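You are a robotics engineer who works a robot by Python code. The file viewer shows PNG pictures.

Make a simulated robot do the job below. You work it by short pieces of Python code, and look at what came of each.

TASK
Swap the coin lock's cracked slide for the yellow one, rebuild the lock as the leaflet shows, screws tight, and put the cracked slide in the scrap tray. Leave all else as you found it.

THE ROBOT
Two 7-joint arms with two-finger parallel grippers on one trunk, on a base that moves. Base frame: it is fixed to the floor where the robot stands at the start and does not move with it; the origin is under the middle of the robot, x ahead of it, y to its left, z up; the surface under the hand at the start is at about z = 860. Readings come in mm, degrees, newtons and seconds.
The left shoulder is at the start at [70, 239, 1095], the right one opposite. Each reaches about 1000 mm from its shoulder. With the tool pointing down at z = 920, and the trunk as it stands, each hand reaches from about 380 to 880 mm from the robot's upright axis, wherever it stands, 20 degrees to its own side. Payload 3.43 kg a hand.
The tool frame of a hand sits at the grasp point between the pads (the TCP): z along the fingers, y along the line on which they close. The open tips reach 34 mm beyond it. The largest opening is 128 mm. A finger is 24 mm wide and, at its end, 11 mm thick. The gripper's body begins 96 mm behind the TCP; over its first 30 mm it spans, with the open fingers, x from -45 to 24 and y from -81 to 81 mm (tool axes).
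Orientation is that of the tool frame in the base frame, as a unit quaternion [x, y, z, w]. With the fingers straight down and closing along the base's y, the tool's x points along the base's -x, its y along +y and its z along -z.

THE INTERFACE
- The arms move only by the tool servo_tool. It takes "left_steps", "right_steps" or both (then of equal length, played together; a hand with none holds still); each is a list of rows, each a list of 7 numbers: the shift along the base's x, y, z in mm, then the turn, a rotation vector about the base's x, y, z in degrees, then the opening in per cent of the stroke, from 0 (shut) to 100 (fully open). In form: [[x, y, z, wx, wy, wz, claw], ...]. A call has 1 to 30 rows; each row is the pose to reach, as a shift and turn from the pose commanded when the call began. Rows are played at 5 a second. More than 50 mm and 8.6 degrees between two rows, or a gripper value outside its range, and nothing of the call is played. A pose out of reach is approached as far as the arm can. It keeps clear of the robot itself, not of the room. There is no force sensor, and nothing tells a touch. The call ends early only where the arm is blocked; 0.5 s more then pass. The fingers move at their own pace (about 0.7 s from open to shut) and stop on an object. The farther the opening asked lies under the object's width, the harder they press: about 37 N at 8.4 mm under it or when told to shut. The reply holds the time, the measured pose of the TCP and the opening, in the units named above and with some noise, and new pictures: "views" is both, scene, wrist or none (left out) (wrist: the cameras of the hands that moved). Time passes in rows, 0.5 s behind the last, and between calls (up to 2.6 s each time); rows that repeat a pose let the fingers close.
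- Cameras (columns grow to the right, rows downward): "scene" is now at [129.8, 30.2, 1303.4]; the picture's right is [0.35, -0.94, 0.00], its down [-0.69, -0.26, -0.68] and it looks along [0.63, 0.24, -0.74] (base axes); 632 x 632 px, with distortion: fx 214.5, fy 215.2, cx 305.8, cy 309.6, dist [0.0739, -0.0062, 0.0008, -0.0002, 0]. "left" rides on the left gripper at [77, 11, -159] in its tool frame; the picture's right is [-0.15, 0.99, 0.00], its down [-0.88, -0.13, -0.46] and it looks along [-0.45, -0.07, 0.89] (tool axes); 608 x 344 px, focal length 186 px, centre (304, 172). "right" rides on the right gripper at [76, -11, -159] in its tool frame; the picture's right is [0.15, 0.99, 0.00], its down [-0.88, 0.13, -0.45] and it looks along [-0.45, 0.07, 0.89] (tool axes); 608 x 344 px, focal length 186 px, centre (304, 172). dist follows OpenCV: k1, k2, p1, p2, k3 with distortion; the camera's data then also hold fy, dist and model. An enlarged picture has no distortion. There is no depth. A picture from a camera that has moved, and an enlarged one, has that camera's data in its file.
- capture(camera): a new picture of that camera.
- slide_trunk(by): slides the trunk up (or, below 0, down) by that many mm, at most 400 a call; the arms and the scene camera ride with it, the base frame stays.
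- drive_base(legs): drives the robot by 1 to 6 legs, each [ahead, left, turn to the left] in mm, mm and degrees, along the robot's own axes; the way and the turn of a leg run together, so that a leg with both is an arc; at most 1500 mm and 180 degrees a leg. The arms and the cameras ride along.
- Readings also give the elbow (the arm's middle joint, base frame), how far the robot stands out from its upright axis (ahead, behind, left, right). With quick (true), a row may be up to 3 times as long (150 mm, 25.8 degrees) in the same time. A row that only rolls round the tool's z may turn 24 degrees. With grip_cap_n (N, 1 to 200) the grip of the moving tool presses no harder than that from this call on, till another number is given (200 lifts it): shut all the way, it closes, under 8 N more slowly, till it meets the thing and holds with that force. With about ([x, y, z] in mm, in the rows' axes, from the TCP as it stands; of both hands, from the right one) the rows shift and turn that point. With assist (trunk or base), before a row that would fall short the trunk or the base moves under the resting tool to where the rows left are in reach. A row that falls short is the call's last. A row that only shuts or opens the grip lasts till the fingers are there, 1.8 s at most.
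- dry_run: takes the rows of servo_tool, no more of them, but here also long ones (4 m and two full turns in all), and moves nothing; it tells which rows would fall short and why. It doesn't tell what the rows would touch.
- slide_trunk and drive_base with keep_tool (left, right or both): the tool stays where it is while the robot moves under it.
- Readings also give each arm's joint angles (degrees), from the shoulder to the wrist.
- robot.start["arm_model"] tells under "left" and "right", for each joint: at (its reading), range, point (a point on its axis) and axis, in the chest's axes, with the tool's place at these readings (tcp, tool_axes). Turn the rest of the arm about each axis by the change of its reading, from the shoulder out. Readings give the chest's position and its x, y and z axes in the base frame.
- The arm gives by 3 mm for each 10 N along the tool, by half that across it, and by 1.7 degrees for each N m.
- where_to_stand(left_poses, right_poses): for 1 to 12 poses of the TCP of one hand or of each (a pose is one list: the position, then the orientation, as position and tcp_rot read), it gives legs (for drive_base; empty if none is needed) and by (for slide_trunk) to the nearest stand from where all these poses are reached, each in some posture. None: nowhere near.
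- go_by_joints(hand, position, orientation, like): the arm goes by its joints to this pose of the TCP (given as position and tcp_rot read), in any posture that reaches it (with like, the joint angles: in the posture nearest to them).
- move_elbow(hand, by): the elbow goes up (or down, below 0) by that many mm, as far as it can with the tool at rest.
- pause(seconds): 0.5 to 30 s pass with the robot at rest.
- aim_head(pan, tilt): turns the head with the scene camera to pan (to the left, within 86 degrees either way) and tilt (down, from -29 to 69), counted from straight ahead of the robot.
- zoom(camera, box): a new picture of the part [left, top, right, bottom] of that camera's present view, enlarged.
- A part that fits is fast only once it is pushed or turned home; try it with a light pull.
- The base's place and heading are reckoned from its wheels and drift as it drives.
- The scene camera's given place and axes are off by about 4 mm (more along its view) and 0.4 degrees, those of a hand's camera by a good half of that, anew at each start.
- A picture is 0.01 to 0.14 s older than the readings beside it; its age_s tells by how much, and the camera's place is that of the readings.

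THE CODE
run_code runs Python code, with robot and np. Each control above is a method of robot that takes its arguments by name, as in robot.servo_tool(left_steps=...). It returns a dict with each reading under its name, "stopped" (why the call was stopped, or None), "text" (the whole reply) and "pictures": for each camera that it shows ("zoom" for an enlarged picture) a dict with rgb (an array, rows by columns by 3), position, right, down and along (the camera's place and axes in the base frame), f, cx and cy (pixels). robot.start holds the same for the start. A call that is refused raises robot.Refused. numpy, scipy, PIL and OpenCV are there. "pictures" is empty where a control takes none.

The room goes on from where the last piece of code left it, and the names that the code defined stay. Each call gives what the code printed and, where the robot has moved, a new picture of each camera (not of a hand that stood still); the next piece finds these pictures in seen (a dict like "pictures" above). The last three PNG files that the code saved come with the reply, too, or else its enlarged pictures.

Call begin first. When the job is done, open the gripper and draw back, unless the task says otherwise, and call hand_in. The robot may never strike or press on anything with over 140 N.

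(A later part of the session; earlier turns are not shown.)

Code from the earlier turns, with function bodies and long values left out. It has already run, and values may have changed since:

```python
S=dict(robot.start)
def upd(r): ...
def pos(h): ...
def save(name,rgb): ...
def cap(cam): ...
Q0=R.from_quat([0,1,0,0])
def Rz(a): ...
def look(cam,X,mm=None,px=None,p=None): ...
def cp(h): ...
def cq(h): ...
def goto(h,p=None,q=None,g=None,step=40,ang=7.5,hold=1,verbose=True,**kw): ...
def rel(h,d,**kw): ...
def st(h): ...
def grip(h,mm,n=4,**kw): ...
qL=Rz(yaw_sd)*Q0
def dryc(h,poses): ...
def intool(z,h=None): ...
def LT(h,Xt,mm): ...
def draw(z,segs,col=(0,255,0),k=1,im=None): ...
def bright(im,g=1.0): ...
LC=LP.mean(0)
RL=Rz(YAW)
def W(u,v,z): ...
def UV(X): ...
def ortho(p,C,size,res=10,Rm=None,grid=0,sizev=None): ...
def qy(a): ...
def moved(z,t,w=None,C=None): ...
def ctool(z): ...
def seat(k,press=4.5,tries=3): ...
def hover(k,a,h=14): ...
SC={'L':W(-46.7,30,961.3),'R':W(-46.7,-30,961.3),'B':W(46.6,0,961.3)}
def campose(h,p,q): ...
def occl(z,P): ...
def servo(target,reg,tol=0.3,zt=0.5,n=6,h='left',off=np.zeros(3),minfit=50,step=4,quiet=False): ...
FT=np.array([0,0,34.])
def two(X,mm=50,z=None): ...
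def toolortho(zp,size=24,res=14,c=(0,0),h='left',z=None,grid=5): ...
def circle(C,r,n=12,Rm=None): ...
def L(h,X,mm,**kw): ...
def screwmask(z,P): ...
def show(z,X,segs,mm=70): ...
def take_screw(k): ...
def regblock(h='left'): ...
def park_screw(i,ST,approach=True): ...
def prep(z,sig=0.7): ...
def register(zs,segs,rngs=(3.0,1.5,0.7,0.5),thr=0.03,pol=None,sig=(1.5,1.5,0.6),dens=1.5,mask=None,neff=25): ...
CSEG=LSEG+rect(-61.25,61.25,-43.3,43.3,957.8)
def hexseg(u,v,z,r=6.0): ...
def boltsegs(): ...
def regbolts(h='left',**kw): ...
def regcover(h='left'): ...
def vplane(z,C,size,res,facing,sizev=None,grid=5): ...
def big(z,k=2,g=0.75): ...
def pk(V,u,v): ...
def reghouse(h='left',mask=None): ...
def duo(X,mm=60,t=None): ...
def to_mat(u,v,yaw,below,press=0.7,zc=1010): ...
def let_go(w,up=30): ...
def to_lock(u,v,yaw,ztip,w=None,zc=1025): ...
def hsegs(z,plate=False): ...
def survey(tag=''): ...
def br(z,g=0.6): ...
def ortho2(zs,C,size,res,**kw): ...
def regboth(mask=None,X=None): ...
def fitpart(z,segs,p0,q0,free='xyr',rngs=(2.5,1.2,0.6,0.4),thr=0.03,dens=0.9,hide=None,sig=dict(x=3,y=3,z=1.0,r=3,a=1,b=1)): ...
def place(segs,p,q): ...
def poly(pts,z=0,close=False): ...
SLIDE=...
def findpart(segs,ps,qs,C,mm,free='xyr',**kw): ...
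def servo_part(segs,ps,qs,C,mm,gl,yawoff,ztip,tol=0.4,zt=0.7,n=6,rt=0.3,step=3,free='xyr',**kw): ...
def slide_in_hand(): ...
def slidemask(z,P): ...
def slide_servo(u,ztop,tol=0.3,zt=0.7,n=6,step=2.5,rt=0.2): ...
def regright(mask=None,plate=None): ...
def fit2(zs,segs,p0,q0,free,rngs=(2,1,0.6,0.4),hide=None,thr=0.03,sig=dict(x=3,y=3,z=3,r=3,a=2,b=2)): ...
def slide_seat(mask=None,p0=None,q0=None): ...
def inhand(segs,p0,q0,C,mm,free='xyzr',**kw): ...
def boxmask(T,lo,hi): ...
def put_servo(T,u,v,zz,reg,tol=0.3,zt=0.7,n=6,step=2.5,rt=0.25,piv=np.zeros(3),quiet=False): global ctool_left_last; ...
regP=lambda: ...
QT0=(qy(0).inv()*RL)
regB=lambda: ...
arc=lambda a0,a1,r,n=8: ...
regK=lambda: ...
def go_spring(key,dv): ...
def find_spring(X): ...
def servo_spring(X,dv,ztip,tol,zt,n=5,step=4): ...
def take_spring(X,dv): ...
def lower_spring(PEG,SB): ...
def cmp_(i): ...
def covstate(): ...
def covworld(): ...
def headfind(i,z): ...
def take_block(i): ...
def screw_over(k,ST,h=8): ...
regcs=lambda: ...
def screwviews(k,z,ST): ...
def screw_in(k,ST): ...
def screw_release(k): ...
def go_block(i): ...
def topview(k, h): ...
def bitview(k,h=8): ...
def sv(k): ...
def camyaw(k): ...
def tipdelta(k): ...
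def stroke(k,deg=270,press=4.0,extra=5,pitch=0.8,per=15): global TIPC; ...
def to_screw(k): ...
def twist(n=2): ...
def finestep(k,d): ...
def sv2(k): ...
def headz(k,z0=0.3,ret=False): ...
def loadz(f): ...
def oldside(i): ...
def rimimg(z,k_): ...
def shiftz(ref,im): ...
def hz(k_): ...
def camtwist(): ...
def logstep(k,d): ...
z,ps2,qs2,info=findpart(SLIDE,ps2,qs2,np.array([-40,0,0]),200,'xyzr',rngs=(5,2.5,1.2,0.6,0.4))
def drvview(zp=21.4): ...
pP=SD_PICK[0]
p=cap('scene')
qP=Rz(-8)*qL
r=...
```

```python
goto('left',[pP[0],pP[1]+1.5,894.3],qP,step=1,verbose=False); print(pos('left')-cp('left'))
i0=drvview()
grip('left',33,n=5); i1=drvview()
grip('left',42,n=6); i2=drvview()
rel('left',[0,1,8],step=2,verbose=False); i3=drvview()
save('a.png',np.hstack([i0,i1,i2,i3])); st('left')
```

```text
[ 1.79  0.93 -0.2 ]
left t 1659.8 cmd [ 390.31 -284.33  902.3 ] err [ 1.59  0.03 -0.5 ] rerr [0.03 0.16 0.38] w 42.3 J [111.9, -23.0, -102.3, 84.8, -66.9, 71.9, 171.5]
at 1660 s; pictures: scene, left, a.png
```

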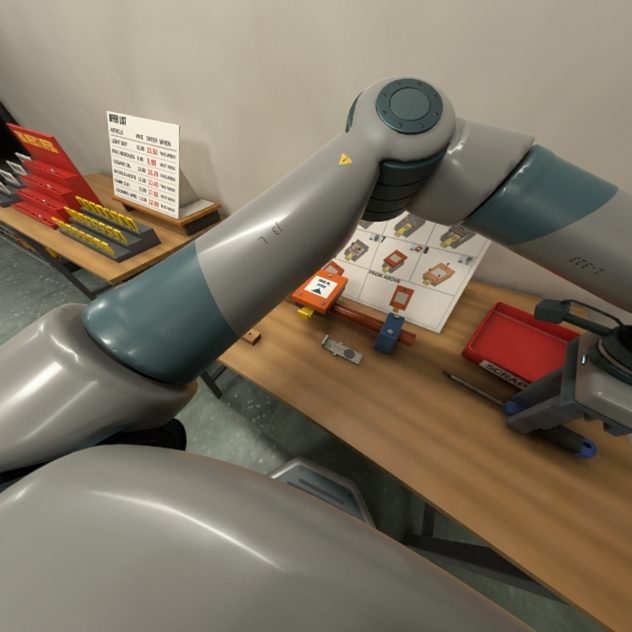

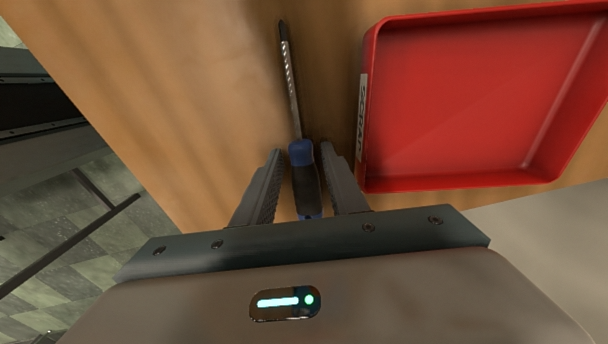

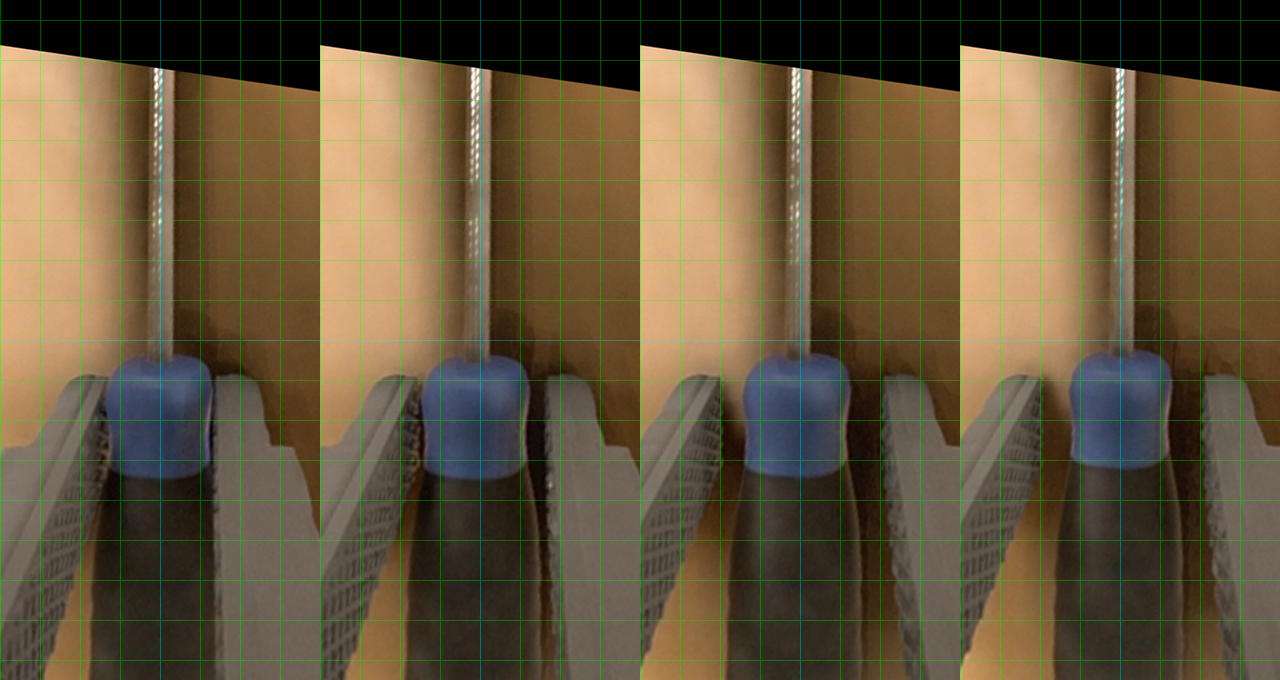

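```python
goto('left',[390.5,-283,940],qP,step=8)
q2=Rz(-25)*qL
path=[([400,-230,1030],q2),([420,-50,1080],q2),([420,200,1080],q2),([400,420,1080],q2)]
print(dryc('left',path)[:400])
for p_,q_ in path:
    r=goto('left',p_,q_,step=25); print(S['left_elbow'])
    if r.get('bad'): break
```

```text
left t 1661.1 cmd [ 390.5 -283.   940. ] err [ 0.   0.  -1.5] rerr [0.03 0.16 0.38] w 42.3 J [114.6, -22.1, -99.4, 84.2, -64.6, 74.7, 170.5]
every row is in reach
left t 1662.7 cmd [ 400. -230. 1030.] err [ 2.  -0.3 -0.8] rerr [-0.05  0.36  0.45] w 42.3 J [118.7, -13.2, -90.9, 88.7, -61.7, 83.3, 152.5]
[430.7, 108.3, 1291.7]
left t 1665.0 cmd [ 420.  -50. 1080.] err [ 1.4 -1.3 -0.2] rerr [-0.15  0.31  0.56] w 42.3 J [121.5, 11.1, -88.6, 108.7, -58.2, 86.9, 149.7]
[432.1, 287.7, 1318.3]
left t 1667.6 cmd [ 420.  200. 1080.] err [ 2.4  0.4 -0.1] rerr [-0.15  0.31  0.45] w 42.3 J [120.3, 46.4, -87.3, 125.6, -58.3, 97.0, 134.3]
[344.2, 525.5, 1254.8]
left t 1670.7 cmd [ 400.  420. 1080.] err [ 2.  -1.2  0.6] rerr [-0.15  0.31  0.45] w 42.3 J [119.5, 74.7, -84.7, 121.8, -63.7, 113.7, 105.6]
[193.7, 643.5, 1168.7]
at 1671 s; pictures: scene, left
```

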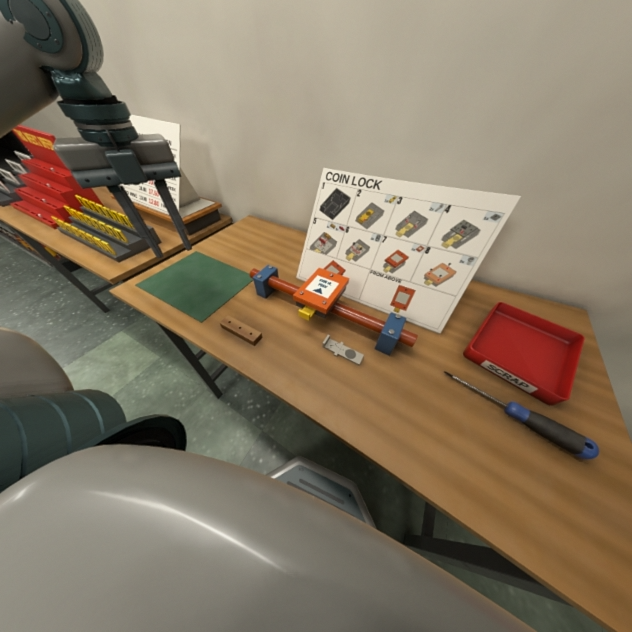

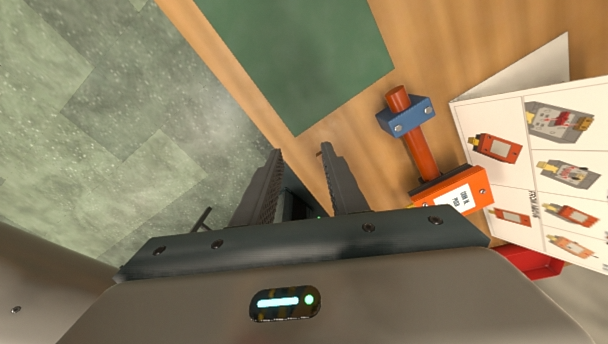

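```python
goto('right',[420,-400,1040],qy(-169.3),g=42/1.28,step=30)
goto('right',[420,-150,1040],qy(-130),step=30)
goto('right',W(-80,-111.2,1030),qy(-90),step=30)
goto('right',W(-80,-111.2,935),step=20)
def rfind(ps,qs,free='xyr',rngs=(5,2.5,1.2,0.6,0.4)):
    z=L('right',ps+qs.apply([-40,0,0]),200); p2,q2,info=fitpart(z,SLIDE,ps,qs,free,rngs=rngs); return z,p2,q2,info
for ztip in (882,870,870):
    z,ps2,qs2,info=rfind(ps2,qs2,'xyzr'); p,q=ctool(z)
    tgt=ps2+qs2.apply([-32,0,0]); tgt[2]=ztip; e=tgt-(p+q.apply(FT)); print(UV(ps2),info,RL.inv().apply(-e))
    if info['fit'][0]<100: break
    goto('right',cp('right')+e,qs2*Q0,step=8,verbose=False)
z,ps2,qs2,info=rfind(ps2,qs2,'xyzr'); p,q=ctool(z); print('slide in tool',q.inv().apply(ps2-p),info); st('right')
save('a.png',draw(br(z,0.8),place(SLIDE,ps2,qs2),k=2))
```

```text
right t 1673.5 cmd [ 420. -400. 1040.] err [ 2.7 -1.1  0.1] rerr [0.11 0.   0.2 ] w 41.6 J [142.5, 71.2, -120.1, 123.8, -65.9, 98.1, 49.9]
right t 1676.0 cmd [ 420. -150. 1040.] err [-0.2  0.6 -0.7] rerr [ 0.19 -0.18 -0.07] w 41.6 J [131.8, 37.7, -107.5, 128.4, -58.5, 78.3, 43.1]
right t 1678.1 cmd [ 405.14   29.84 1030.  ] err [ 0.26  1.16 -2.4 ] rerr [0.03 0.32 0.12] w 41.6 J [123.5, 12.8, -97.0, 117.5, -59.9, 76.4, 19.5]
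right t 1680.2 cmd [405.14  29.84 935.  ] err [ 0.86  0.96 -0.4 ] rerr [0.25 0.06 0.12] w 41.6 J [117.0, 10.6, -104.5, 122.4, -71.4, 68.7, 25.5]
[ -79.81 -142.27  866.12] {'x': {'x': 0.37, 'y': 0.85, 'z': -0.7, 'r': 0.05}, 'fit': (280, 315, 0.043)} [ 0.41  0.59 18.06]
[ -79.51 -143.32  866.7 ] {'x': {'x': 0.09, 'y': -1.09, 'z': 0.57, 'r': 0.07}, 'fit': (271, 315, 0.032)} [ 0.02 -0.92 12.35]
[ -79.17 -142.59  865.79] {'x': {'x': 0.48, 'y': 0.65, 'z': -0.91, 'r': -0.02}, 'fit': (279, 315, 0.04)} [ 0.42 -0.68 -1.55]
slide in tool [-31.42   0.58  37.79] {'x': {'x': -0.3, 'y': 0.29, 'z': 0.09, 'r': 0.02}, 'fit': (273, 315, 0.039)}
right t 1682.5 cmd [404.49  31.   906.15] err [-0.09 -1.6  -1.95] rerr [ 0.25  0.06 -0.17] w 41.6 J [115.2, 9.7, -107.4, 123.5, -75.1, 66.2, 27.3]
at 1683 s; pictures: scene, right, a.png
```

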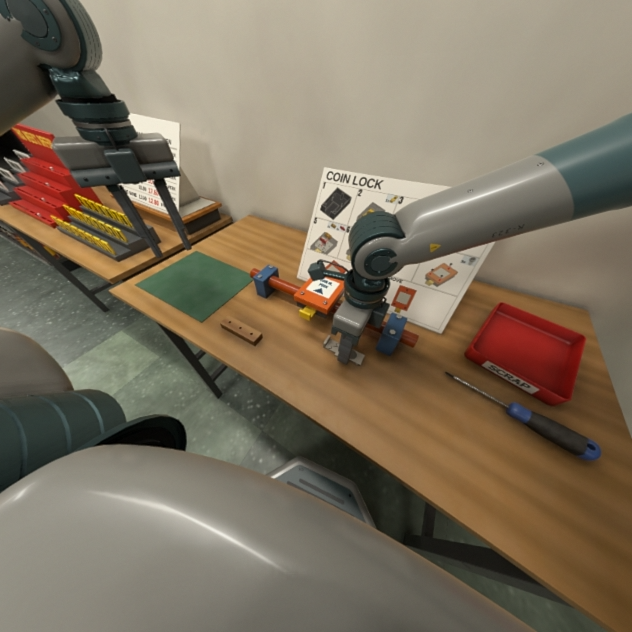

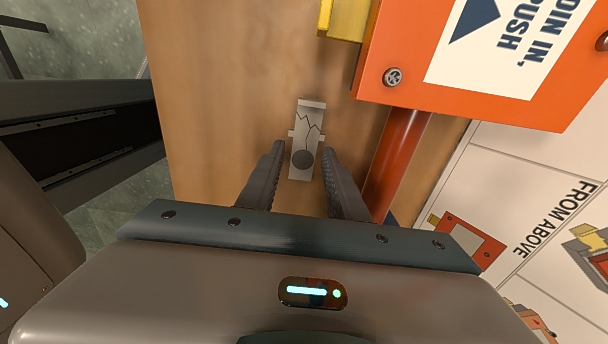

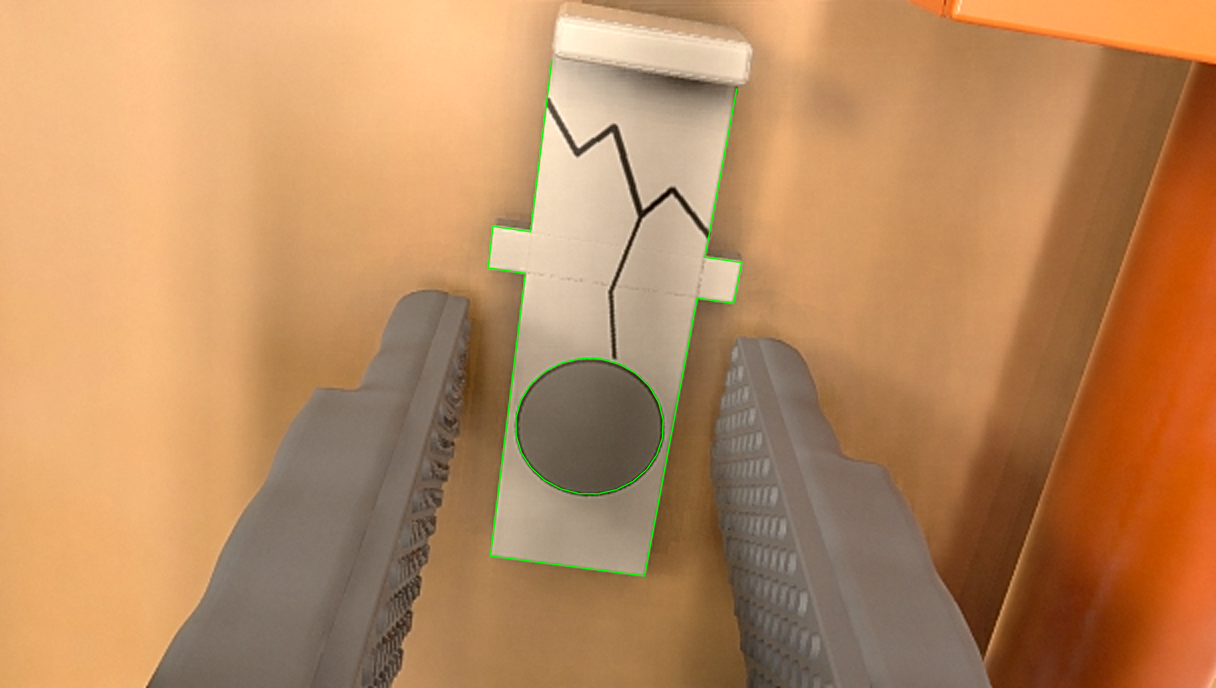

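```python
rel('right',[0,0,-6],step=2,verbose=False)
z,ps2,qs2,info=rfind(ps2,qs2,'xyzr',rngs=(2.5,1.2,0.6,0.4)); p,q=ctool(z); t_=q.inv().apply(ps2-p); print(t_,info)
rel('right',[0,0,-(t_[2]-29.5)],step=1.2,verbose=False)
z,ps2,qs2,info=rfind(ps2,qs2,'xyzr',rngs=(2.5,1.2,0.6,0.4)); p,q=ctool(z); t_=q.inv().apply(ps2-p); print(t_,info); st('right')
if t_[2]<31:
    grip('right',0,n=7,grip_cap_n=25); st('right'); ZG=pos('right')[2]
    rel('right',[0,0,8],step=2,verbose=False); rel('right',[0,0,30],step=8)
    zt=intool(LT('right',[8,0,29],200)); pt,qt,info=fitpart(zt,SLIDE,t_,QT0,'xyzrb'); print(pt,info)
    save('a.png',draw(br(zt,0.8),place(SLIDE,pt,qt),k=2))
```

```text
[-31.4    0.13  31.92] {'x': {'x': -0.04, 'y': -0.51, 'z': -0.75, 'r': 0.01}, 'fit': (274, 315, 0.04)}
[-32.4    0.42  30.85] {'x': {'x': -0.31, 'y': -0.27, 'z': 0.81, 'r': -0.03}, 'fit': (266, 315, 0.034)}
right t 1684.4 cmd [404.49  31.   897.72] err [ 0.21 -0.8  -0.92] rerr [ 0.25  0.06 -0.17] w 41.6 J [114.6, 9.4, -107.9, 123.4, -76.1, 65.8, 27.8]
right t 1686.8 cmd [404.49  31.   897.72] err [ 0.61 -0.9  -1.22] rerr [-0.06  0.25 -0.17] w 27.2 J [114.5, 9.3, -107.9, 123.3, -75.8, 66.0, 27.7]
right t 1689.1 cmd [404.49  31.   935.72] err [-0.89 -0.1  -1.32] rerr [-0.06  0.25 -0.17] w 27.2 J [117.3, 10.6, -104.4, 122.4, -70.9, 68.9, 25.4]
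[-32.28  -0.12  30.75] {'x': {'x': 0.12, 'y': -0.55, 'z': -0.09, 'r': 0.08, 'b': -0.42}, 'fit': (174, 222, 0.078)}
at 1689 s; pictures: scene, right, a.png
```

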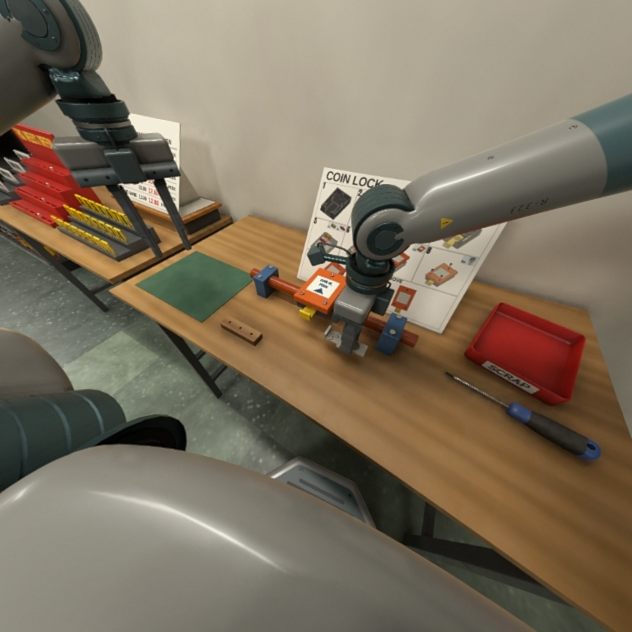

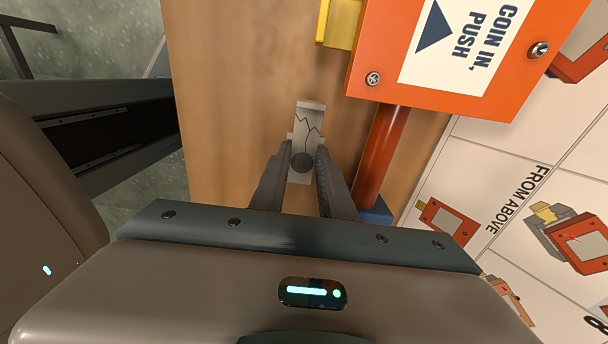

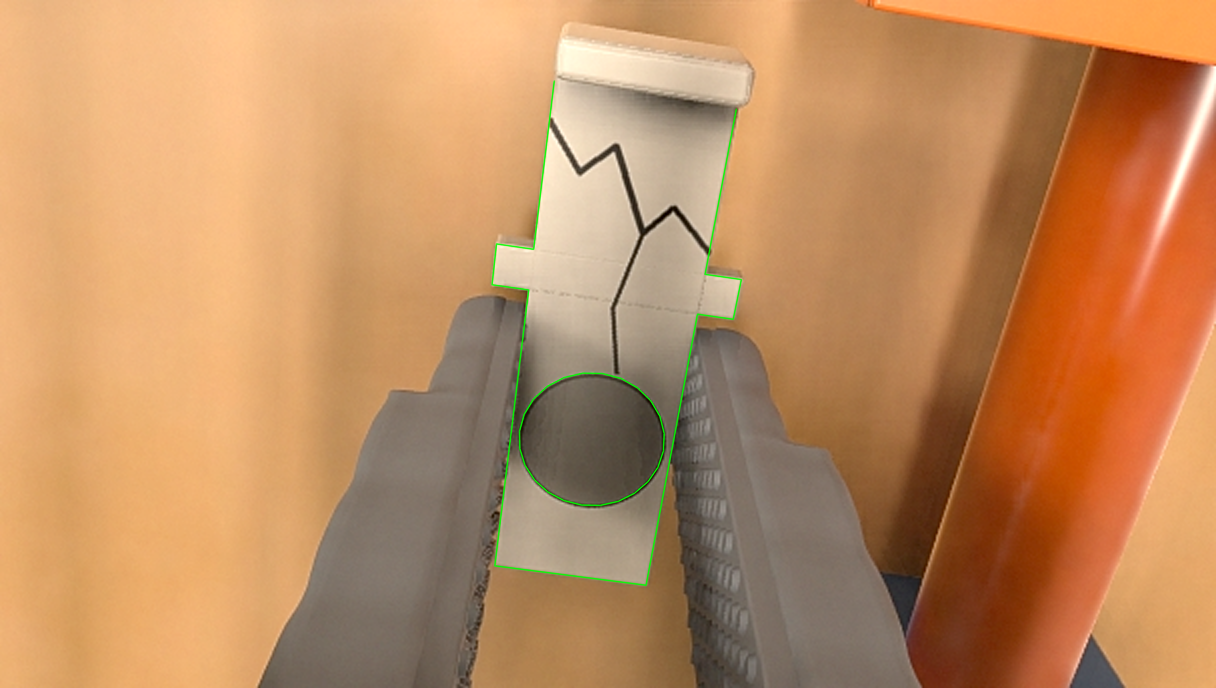

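```python
qT=qy(-194.3)
path=[([404,31,1000],cq('right')),([415,-200,1000],qy(-150)),([470,-300,1000],qT),([542,-312,1000],qT),([542,-312,950],qT)]
print(dryc('right',path+[([542,-312,897],qT)])[:300])
for p_,q_ in path:
    r=goto('right',p_,q_,step=20,ang=6)
    if r.get('bad'): break
zt=intool(LT('right',[8,0,29],200)); pt,qt,info=fitpart(zt,SLIDE,pt,qt,'xyzrb'); print(pt,info)
save('a.png',look('scene',[545,-310,890],300)['rgb'])
```

```text
every row is in reach
right t 1690.5 cmd [ 404.   31. 1000.] err [-0.2 -0.7 -0.7] rerr [ 0.1   0.23 -0.17] w 27.2 J [122.0, 12.3, -99.3, 119.6, -62.9, 73.7, 21.2]
right t 1693.5 cmd [ 415. -200. 1000.] err [ 1.4 -0.7 -2. ] rerr [-0.07 -0.25  0.25] w 27.2 J [132.9, 44.5, -115.6, 133.7, -64.2, 75.2, 59.4]
right t 1695.6 cmd [ 470. -300. 1000.] err [ 1.5  0.  -1.9] rerr [-0.14 -0.09  0.01] w 27.2 J [134.7, 55.1, -122.8, 123.6, -67.1, 81.9, 84.6]
right t 1697.0 cmd [ 542. -312. 1000.] err [ 1.6 -0.3 -1.4] rerr [-0.14 -0.09  0.15] w 27.2 J [130.4, 50.7, -123.1, 110.4, -67.3, 82.0, 75.7]
right t 1698.2 cmd [ 542. -312.  950.] err [ 1.1 -2.4 -0.9] rerr [-0.14 -0.09  0.15] w 27.2 J [125.9, 51.5, -124.2, 112.9, -72.0, 77.7, 77.6]
[-31.92  -0.24  29.73] {'x': {'x': 0.36, 'y': -0.12, 'z': -1.03, 'r': -0.19, 'b': 0.52}, 'fit': (178, 224, 0.047)}
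at 1698 s; pictures: scene, right, a.png
```

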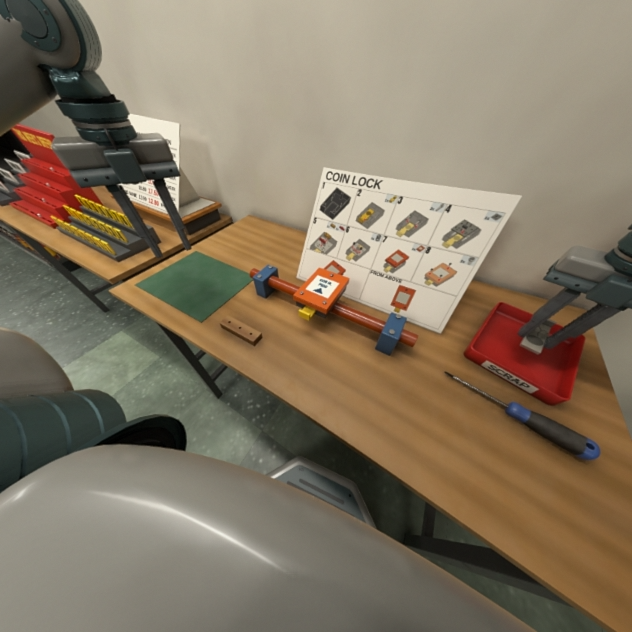

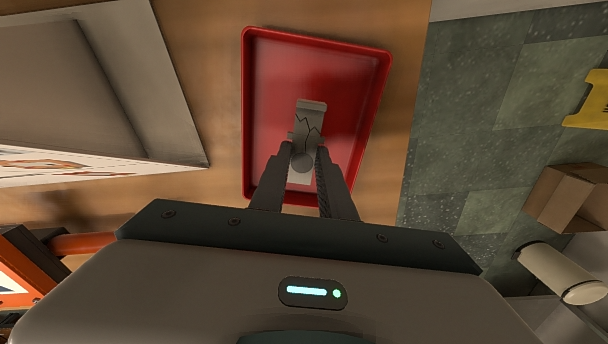

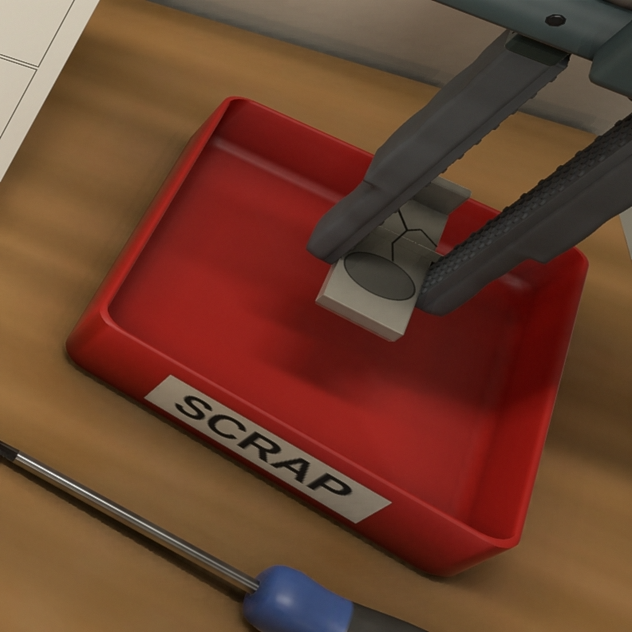

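```python
goto('right',[542,-312,912],qT,step=10,verbose=False); base=[(pos('right')-cp('right'))[2]]
for zc_ in (908,906,904,902.5,901,899.5,898,896.5):
    goto('right',[542,-312,zc_],qT,step=1.5,verbose=False); e=(pos('right')-cp('right'))[2]; print(zc_,round(e,1))
    if zc_>=904: base.append(e)
    elif e>np.mean(base)+1.7: break
zt=intool(LT('right',[8,0,29],200)); pt,qt,info=fitpart(zt,SLIDE,pt,qt,'xyzrb'); print(pt,info)
save('a.png',look('scene',[545,-312,870],180)['rgb'])
```

```text
908 0.0
906 -1.4
904 -0.6
902.5 -0.7
901 -1.2
899.5 0.0
898 1.4
[-31.68  -0.25  29.28] {'x': {'x': 0.24, 'y': -0.01, 'z': -0.44, 'r': 0.03, 'b': 0.22}, 'fit': (199, 225, 0.041)}
at 1704 s; pictures: scene, right, a.png
```

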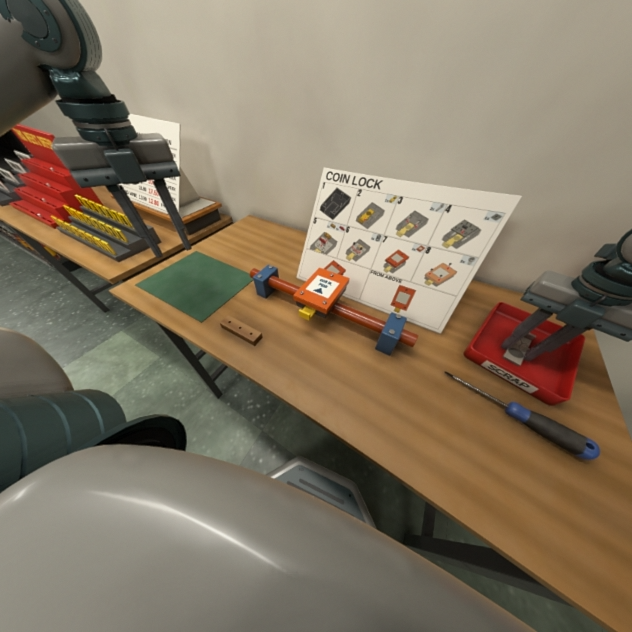

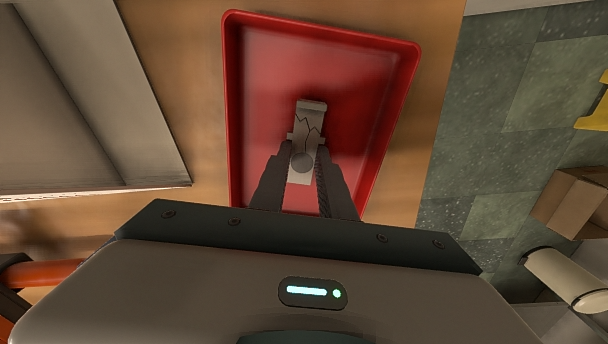

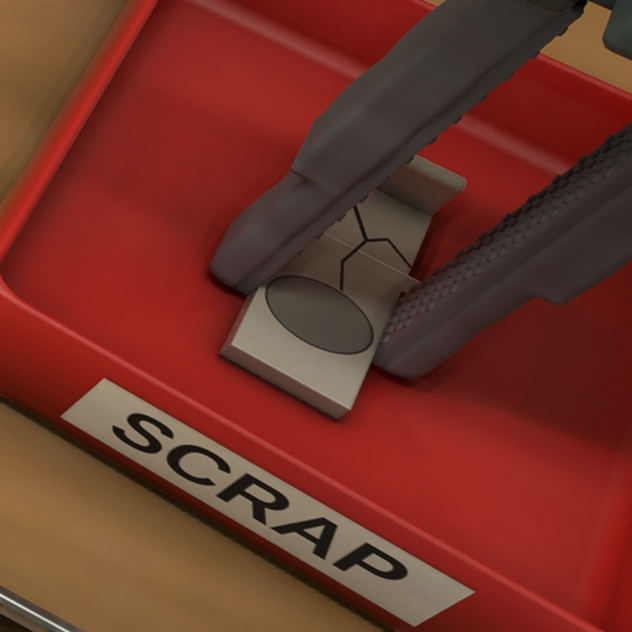

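```python
rel('right',[0,0,1.5],step=1.5,verbose=False)
grip('right',44,n=6)
rel('right',[0,0,10],step=3,verbose=False); rel('right',[0,0,110],step=15)
goto('right',[430,-340,1070],qy(-180),g=100,step=25)
grip('left',128,n=5); st('left')
upd(robot.pause(seconds=3))
p=cap('scene'); s0=robot.start['pictures']['scene']
print(p['position'],s0['position'])
save('a.png',np.hstack([s0['rgb'],p['rgb']]))
save('b.png',np.hstack([look('scene',W(-20,0,945),200)['rgb'],look('scene',[490,-300,870],380)['rgb']]))
```

```text
right t 1709.3 cmd [ 542.  -312.  1019.5] err [ 1.  -1.5 -1.2] rerr [-0.11  0.02  0.15] w 44.0 J [128.9, 51.6, -118.1, 109.5, -67.2, 86.1, 76.1]
right t 1711.2 cmd [ 430. -340. 1070.] err [ 1.5  0.9 -0.9] rerr [-0.25 -0.21  0.12] w 128.0 J [139.3, 62.6, -113.7, 123.6, -61.1, 95.9, 68.4]
left t 1712.7 cmd [ 400.  420. 1080.] err [0.8 0.3 1.5] rerr [-0.1  -0.05  0.45] w 127.9 J [119.6, 74.7, -84.5, 121.9, -63.7, 113.8, 105.8]
[ 128.7   28.5 1303.7] [ 129.8   30.2 1303.4]
at 1716 s; pictures: scene, right, left, a.png, b.png
```

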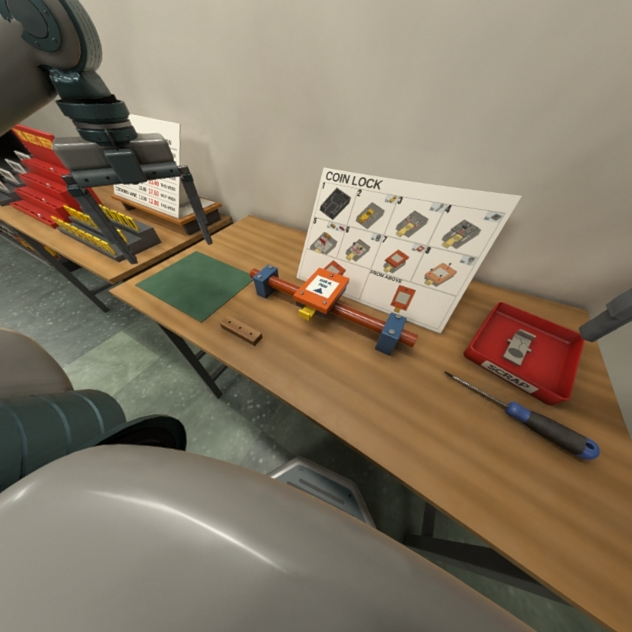

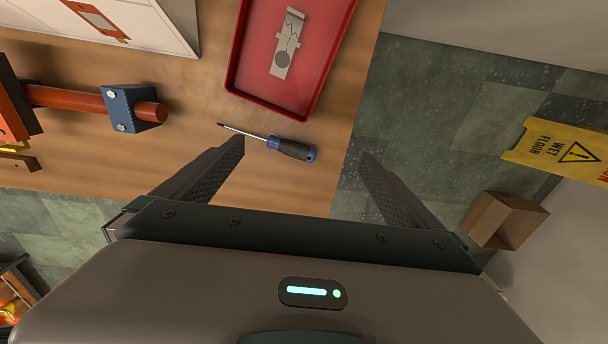

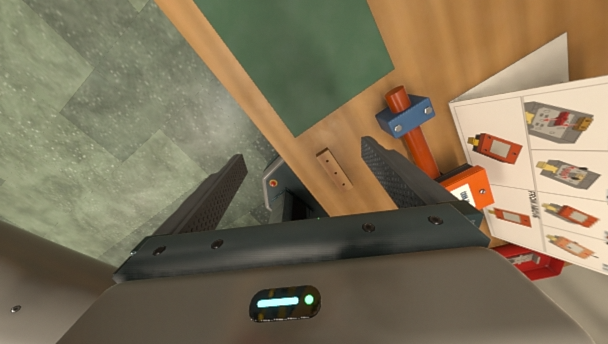

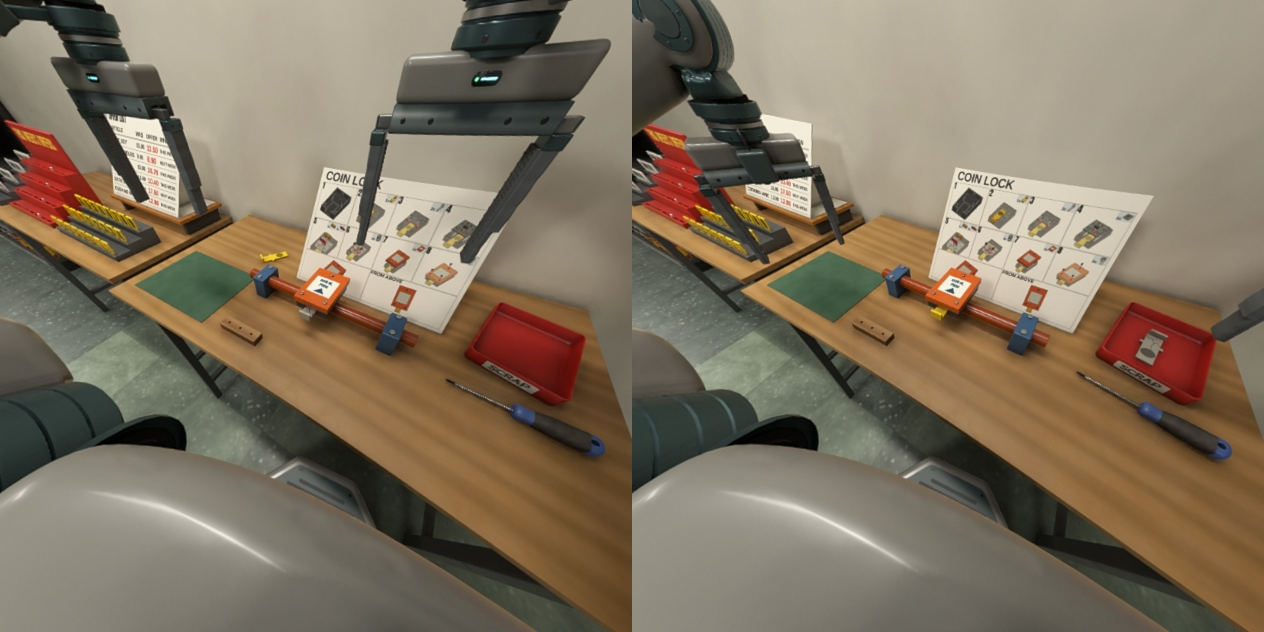

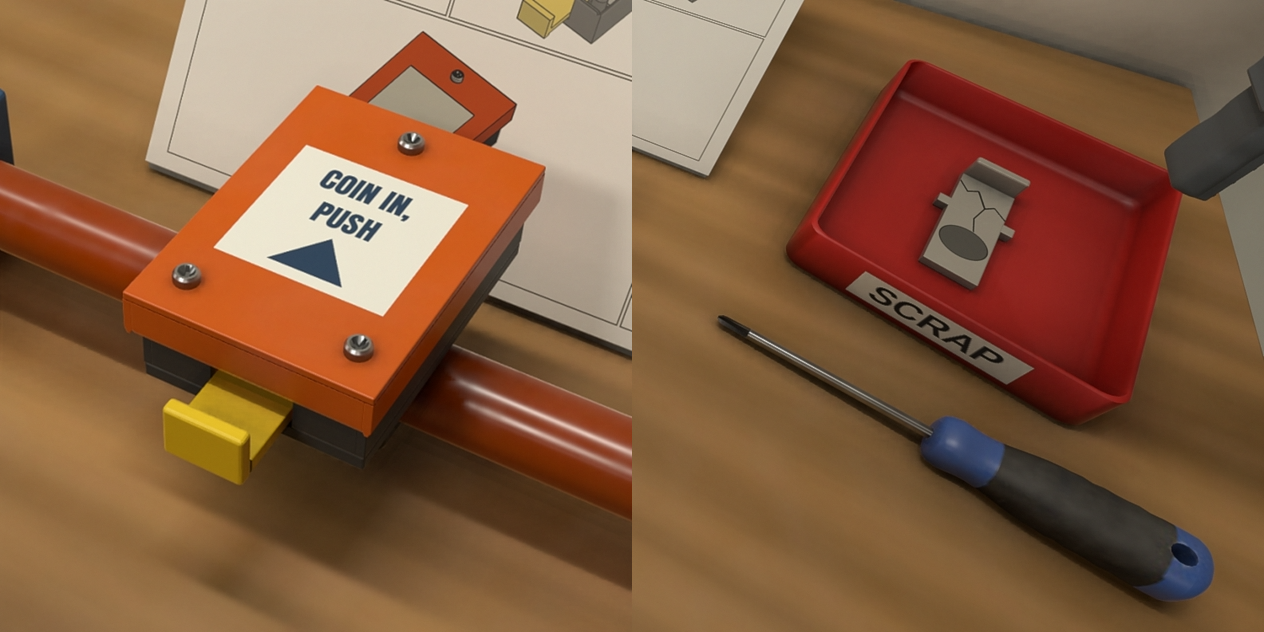

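```python
goto('right',W(-70,-120,1070),qy(-180),step=30,verbose=False)
goto('right',W(-85,-10,1030),qy(-180),step=25)
z=register(L('right',LC,230),CSEG); print(z['fit'])
ims=[bright(ortho(moved(L('right',SC[k_],35),z['t']),SC[k_]+[0,0,-0.2],12,30),0.8) for k_ in 'LRB']
save('a.png',np.hstack(ims))
goto('right',W(-85,-60,1080),qy(-180),step=25,verbose=False)
goto('right',[420,-330,1090],qy(-180),step=30)
```

```text
right t 1720.6 cmd [ 418.97  130.22 1030.  ] err [ 1.23 -0.02 -1.5 ] rerr [ 0.09 -0.24  0.23] w 128.0 J [130.3, -1.7, -104.8, 103.0, -52.0, 69.2, 102.8]
(289, 363, 0.074)
right t 1725.3 cmd [ 420. -330. 1090.] err [-0.3  1.1 -1. ] rerr [ 0.21 -0.25  0.23] w 128.0 J [140.2, 61.9, -110.9, 123.9, -58.2, 97.4, 70.4]
at 1725 s; pictures: scene, right, a.png
```

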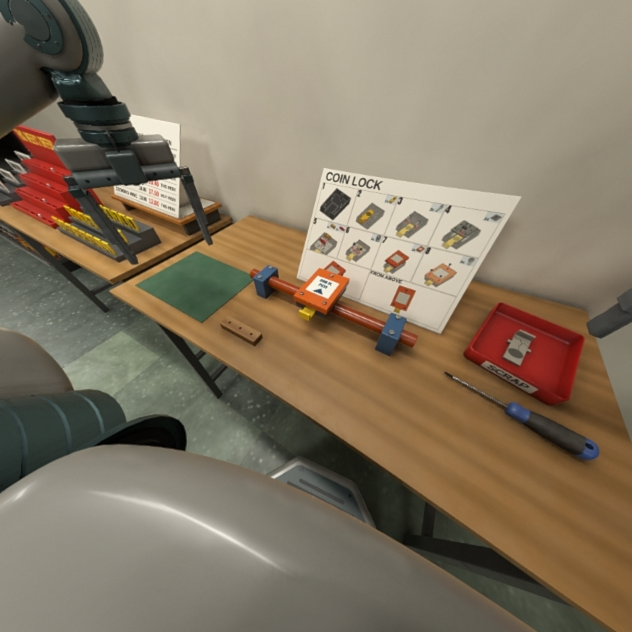

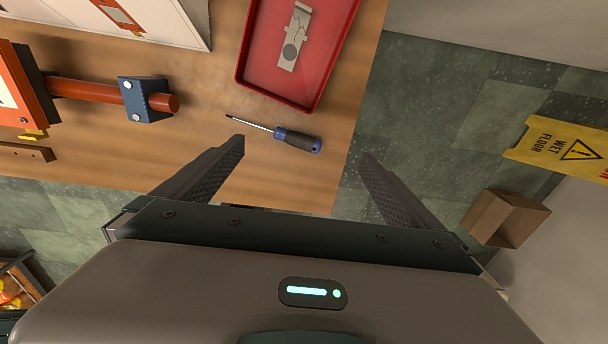

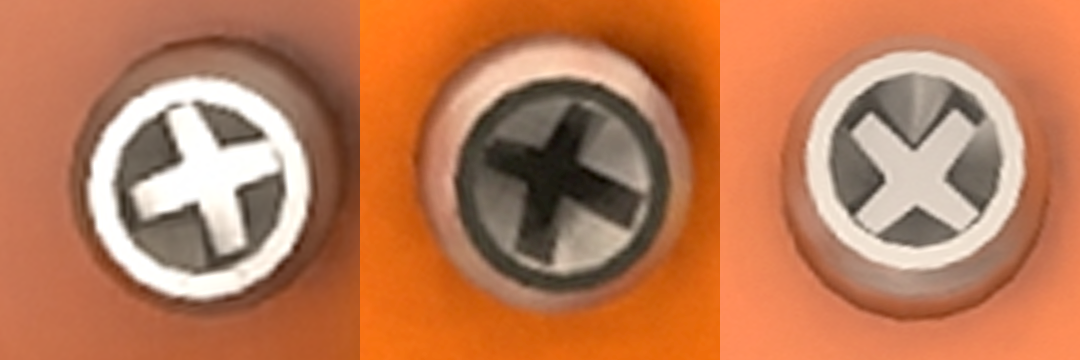

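Request:
hand_in()

```text
Handed in.
```

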